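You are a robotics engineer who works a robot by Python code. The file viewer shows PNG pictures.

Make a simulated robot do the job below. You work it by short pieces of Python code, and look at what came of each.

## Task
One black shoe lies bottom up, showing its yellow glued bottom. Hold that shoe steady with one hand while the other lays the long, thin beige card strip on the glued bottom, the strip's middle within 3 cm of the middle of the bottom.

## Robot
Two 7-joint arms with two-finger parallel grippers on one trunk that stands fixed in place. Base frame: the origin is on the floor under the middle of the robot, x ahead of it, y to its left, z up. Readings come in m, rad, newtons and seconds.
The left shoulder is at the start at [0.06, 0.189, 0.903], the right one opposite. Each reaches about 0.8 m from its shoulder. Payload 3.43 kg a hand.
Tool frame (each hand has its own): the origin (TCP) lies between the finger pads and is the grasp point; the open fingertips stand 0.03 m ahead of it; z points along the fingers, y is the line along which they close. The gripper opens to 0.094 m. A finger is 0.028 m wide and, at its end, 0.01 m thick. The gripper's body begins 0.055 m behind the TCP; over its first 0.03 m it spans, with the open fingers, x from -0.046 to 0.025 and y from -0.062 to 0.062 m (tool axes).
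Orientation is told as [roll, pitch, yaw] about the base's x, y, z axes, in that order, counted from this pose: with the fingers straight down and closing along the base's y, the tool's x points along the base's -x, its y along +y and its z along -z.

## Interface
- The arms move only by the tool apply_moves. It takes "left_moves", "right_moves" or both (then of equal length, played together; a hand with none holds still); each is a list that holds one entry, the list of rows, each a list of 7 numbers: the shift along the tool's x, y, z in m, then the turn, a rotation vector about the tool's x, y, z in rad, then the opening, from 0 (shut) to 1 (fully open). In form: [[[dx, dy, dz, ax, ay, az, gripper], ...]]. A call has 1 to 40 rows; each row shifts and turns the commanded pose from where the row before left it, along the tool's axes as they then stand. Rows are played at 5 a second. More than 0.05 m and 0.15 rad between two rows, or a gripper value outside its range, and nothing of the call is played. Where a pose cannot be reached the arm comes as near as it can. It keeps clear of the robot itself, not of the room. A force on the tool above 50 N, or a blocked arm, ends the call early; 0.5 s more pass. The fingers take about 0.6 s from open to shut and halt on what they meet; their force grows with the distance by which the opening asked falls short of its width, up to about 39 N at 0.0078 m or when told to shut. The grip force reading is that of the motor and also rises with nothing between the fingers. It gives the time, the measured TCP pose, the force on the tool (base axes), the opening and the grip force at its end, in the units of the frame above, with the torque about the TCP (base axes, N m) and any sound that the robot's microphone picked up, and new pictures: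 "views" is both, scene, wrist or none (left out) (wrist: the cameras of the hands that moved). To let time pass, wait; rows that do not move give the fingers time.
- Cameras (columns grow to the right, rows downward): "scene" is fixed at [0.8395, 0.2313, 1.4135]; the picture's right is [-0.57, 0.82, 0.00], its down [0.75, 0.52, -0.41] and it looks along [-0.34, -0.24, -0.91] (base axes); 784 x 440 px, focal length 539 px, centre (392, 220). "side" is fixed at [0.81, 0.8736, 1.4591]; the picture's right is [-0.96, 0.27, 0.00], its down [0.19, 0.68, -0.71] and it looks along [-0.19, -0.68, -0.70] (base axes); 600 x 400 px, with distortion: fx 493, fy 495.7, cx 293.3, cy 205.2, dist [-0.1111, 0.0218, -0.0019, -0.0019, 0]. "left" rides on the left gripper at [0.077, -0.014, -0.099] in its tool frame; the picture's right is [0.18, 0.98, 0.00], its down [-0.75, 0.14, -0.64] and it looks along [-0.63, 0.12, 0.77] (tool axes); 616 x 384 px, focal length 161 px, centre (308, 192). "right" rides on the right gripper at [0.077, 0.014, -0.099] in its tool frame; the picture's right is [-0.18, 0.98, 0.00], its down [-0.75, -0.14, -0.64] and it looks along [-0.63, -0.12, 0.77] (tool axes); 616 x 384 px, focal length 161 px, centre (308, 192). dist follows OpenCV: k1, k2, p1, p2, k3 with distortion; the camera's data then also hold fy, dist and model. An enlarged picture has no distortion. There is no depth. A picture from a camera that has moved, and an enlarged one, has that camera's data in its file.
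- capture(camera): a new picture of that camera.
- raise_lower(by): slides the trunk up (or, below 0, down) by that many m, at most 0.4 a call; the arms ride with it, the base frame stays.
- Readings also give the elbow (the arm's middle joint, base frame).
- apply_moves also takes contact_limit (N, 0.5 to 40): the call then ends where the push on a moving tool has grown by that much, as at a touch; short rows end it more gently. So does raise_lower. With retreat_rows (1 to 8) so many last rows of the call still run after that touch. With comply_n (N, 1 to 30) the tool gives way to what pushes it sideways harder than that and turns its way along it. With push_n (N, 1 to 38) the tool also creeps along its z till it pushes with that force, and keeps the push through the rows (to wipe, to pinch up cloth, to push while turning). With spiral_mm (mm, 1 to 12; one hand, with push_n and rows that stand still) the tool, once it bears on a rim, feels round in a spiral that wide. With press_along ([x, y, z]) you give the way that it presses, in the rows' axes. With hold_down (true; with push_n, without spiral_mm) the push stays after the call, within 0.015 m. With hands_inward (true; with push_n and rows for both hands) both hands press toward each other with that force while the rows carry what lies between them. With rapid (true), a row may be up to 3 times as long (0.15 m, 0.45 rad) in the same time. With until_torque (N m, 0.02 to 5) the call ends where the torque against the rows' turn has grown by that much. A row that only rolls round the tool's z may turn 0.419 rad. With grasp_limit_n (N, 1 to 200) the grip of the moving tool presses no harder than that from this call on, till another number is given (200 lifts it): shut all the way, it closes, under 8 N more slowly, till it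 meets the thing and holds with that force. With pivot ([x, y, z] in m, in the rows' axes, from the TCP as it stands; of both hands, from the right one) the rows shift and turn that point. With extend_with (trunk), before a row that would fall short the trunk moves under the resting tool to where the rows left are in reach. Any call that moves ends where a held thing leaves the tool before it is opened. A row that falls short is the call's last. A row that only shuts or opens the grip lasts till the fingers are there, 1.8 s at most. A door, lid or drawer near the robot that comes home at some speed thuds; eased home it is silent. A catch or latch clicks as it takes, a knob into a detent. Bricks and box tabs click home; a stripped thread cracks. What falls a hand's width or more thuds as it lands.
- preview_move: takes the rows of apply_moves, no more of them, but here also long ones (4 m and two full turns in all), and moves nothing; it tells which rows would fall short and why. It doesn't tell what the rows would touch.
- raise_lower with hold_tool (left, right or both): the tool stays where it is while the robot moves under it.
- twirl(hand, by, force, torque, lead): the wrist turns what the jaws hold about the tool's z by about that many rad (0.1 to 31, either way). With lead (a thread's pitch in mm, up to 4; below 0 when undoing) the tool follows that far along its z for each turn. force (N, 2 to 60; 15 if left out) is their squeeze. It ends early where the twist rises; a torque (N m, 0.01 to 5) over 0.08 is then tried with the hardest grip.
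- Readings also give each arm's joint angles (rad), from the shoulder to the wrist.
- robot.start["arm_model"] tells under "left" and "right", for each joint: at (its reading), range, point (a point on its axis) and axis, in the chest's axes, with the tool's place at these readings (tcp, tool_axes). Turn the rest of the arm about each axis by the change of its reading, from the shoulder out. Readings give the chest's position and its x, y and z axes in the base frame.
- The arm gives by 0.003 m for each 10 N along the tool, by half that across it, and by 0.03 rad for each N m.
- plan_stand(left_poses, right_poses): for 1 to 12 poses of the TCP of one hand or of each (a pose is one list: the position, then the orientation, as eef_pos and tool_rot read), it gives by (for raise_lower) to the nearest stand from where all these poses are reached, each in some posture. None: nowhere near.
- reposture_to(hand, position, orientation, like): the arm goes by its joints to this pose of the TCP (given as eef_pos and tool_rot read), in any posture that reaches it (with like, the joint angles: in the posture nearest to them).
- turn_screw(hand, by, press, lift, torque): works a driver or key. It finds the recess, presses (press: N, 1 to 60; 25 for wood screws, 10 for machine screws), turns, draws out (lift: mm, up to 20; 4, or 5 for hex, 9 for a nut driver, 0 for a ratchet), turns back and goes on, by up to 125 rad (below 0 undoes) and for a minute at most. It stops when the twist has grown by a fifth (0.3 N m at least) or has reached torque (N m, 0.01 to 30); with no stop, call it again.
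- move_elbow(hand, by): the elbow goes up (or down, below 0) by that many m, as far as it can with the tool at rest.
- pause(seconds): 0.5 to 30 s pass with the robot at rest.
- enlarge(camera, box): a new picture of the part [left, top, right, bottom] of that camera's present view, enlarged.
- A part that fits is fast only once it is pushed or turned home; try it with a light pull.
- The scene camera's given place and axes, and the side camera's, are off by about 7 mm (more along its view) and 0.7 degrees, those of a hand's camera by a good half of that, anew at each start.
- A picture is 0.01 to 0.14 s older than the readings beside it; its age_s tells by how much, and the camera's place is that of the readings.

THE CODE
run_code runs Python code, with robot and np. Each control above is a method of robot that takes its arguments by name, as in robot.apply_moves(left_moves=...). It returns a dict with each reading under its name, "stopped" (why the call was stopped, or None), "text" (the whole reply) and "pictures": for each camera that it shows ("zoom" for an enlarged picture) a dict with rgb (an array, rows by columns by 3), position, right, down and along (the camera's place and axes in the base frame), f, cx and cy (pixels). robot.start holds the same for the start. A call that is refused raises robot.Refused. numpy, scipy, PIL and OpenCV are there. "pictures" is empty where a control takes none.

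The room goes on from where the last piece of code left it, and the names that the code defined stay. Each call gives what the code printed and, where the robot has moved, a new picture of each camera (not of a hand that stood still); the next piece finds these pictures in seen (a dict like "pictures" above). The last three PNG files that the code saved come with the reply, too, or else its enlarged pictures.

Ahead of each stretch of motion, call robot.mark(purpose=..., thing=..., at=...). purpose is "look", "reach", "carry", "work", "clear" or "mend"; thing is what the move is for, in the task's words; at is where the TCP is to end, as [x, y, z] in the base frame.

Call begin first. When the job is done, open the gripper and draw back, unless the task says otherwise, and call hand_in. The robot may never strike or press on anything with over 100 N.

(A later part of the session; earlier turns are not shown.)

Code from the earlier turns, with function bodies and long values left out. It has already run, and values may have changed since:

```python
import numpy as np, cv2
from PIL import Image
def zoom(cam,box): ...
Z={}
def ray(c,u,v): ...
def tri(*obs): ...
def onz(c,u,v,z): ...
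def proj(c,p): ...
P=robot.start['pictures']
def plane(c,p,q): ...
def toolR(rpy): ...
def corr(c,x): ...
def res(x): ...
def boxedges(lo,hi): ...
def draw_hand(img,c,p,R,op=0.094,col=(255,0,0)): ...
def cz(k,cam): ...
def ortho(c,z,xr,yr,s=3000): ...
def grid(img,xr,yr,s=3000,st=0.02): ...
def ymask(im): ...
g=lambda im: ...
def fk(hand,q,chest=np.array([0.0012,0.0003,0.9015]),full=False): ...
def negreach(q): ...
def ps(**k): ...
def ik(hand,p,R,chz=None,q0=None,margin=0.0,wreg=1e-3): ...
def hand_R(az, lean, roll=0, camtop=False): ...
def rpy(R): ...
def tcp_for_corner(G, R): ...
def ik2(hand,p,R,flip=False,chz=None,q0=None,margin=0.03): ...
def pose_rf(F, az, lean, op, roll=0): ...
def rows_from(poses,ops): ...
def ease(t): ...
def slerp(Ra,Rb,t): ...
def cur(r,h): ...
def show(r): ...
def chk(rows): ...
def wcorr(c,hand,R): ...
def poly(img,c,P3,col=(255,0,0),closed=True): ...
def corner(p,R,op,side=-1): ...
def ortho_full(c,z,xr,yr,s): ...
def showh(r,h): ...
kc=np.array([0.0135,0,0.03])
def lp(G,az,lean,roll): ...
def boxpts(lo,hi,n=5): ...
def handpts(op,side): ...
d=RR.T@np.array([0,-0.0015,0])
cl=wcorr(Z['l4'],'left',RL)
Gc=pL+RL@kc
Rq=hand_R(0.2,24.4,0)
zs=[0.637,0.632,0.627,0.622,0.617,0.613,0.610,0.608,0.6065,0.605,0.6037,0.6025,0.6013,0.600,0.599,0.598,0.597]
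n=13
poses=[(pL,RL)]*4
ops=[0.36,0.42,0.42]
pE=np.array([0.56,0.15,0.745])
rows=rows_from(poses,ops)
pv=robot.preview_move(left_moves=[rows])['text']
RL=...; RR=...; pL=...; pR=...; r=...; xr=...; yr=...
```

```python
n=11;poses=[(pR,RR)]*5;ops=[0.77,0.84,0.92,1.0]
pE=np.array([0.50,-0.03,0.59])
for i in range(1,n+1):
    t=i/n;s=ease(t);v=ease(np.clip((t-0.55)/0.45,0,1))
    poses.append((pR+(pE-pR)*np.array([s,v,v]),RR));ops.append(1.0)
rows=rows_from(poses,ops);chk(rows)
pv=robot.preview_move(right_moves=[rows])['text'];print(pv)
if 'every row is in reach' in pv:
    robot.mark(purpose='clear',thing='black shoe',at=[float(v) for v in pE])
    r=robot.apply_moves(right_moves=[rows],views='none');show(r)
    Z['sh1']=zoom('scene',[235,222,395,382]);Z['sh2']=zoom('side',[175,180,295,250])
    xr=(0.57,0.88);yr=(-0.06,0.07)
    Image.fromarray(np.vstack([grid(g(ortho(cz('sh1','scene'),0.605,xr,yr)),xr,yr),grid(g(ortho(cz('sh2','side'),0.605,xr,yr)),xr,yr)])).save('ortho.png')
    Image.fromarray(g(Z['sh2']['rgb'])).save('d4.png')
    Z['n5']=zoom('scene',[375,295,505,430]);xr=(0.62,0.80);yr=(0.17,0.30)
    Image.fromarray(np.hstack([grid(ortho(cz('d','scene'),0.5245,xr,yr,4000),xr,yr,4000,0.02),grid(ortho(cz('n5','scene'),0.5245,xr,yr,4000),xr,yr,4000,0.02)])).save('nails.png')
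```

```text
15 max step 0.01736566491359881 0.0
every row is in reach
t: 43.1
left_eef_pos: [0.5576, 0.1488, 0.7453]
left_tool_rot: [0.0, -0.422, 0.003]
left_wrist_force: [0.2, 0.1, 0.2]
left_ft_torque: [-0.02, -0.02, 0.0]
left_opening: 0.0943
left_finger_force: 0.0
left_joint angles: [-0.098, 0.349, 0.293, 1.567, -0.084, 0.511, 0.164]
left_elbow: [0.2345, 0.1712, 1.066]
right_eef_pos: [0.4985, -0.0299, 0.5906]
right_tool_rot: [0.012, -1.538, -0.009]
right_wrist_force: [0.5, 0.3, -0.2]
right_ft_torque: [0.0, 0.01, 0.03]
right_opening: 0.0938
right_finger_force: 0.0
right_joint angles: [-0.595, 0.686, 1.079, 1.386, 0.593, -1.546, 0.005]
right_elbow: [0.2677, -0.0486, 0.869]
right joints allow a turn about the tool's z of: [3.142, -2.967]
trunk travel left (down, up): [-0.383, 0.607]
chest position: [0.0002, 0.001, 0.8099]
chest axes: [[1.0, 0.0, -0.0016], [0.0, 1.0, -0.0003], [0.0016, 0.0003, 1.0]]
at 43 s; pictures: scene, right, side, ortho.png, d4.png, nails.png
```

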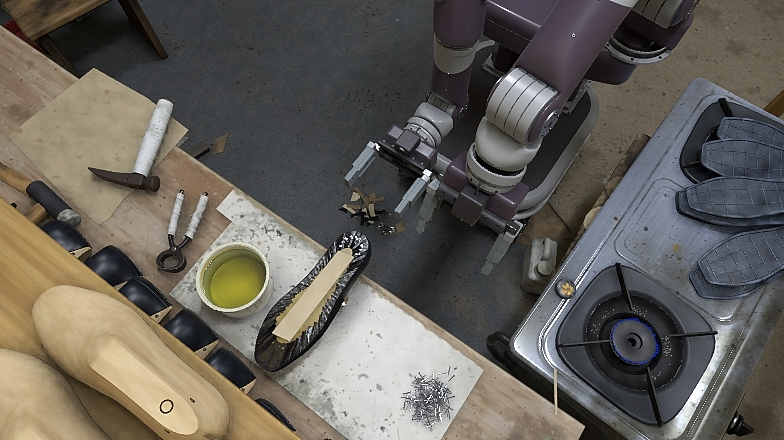

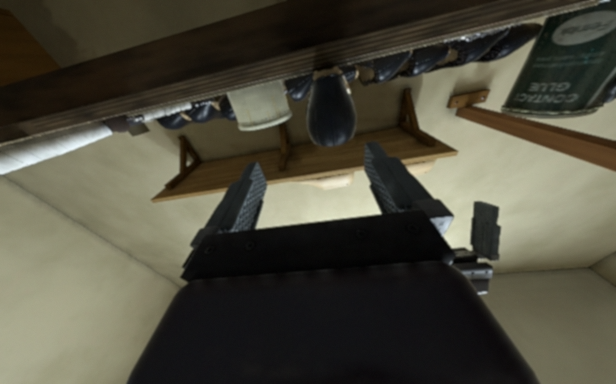

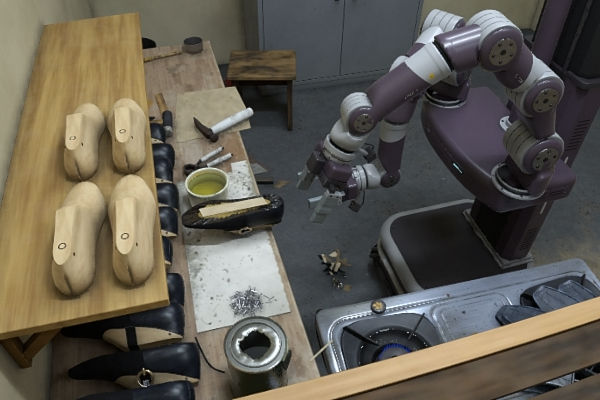

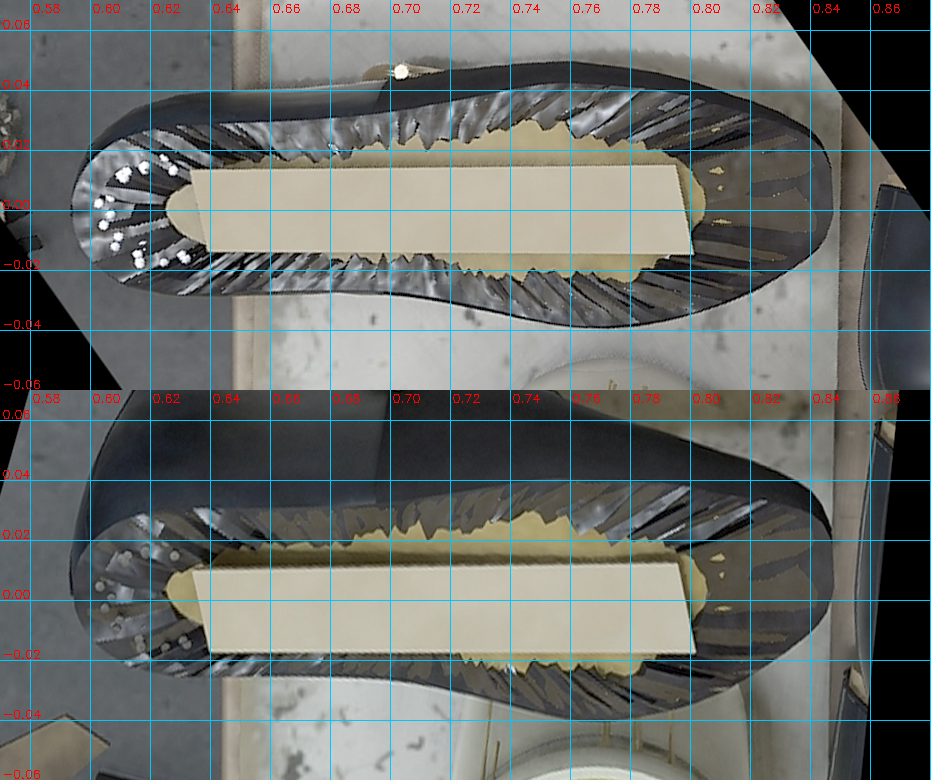

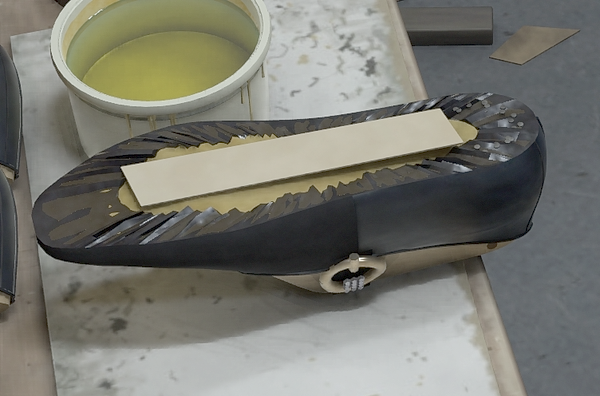

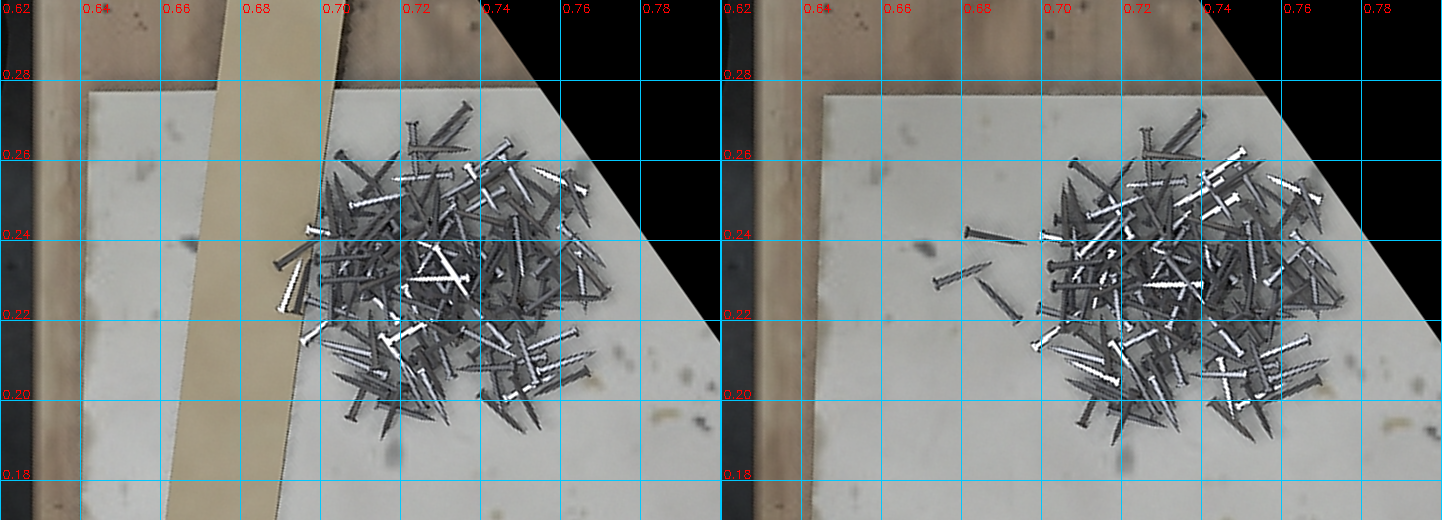

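```python
A=cz('sh1','scene');B=cz('sh2','side')
def o2p(u,v,top=True): return np.array([0.57+u/3000,0.07-(v if top else v-390)/3000,0.605])
cs_=[((191,170),(193,572)),((208,252),(211,654)),((676,165),(679,564)),((694,254),(696,654))]
Q=[tri((A,*proj(A,o2p(*a))),(B,*proj(B,o2p(*b,False))))[0] for a,b in cs_]
print(np.array(Q));m=np.mean(Q,0);print('strip middle',m)
mid=(o2p(72,208)+o2p(833,200))/2;print('bottom middle',mid,'offset',np.linalg.norm((m-mid)[:2]))
now=robot.capture(camera='scene')['pictures']['scene']['rgb'];now2=robot.capture(camera='side')['pictures']['side']['rgb']
d1=np.abs(cv2.GaussianBlur(now,(3,3),0).astype(int)-cv2.GaussianBlur(P['scene']['rgb'],(3,3),0).astype(int)).max(2)
d2=np.abs(cv2.GaussianBlur(now2,(3,3),0).astype(int)-cv2.GaussianBlur(P['side']['rgb'],(3,3),0).astype(int)).max(2)
Image.fromarray(np.clip(np.hstack([d1,np.pad(d2,((0,40),(0,0)))])*4,0,255).astype(np.uint8)).save('diff.png')
```

```text
[[ 0.6353  0.0149  0.6105]
 [ 0.6411 -0.0122  0.6106]
 [ 0.796   0.0162  0.6092]
 [ 0.8018 -0.0132  0.6096]]
strip middle [0.7186 0.0014 0.61  ]
bottom middle [0.7208 0.002  0.605 ] offset 0.002320152162846418
at 43 s; pictures: diff.png
```

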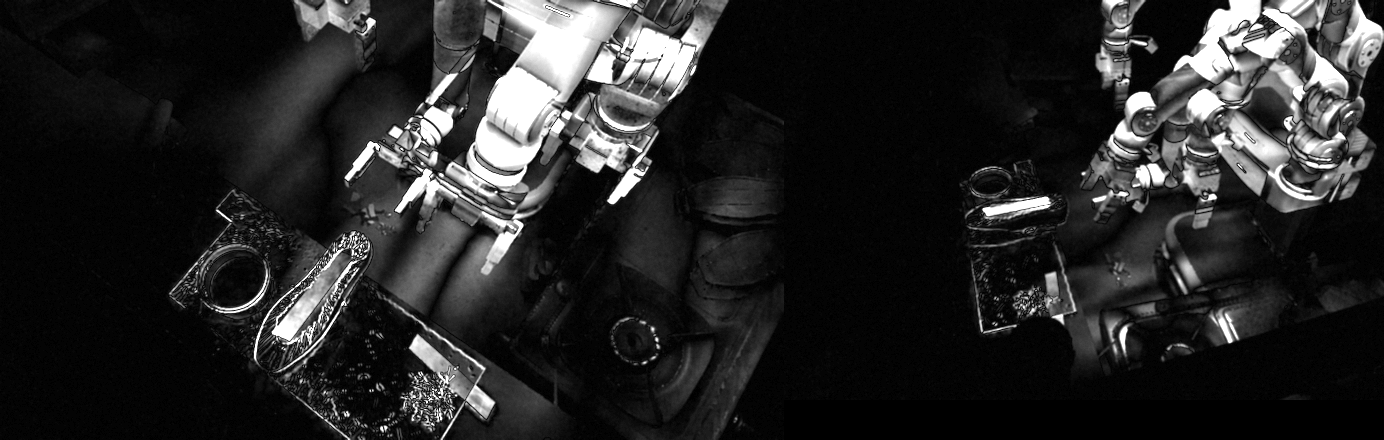

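Request:
hand_in()

```text
Handed in.
```

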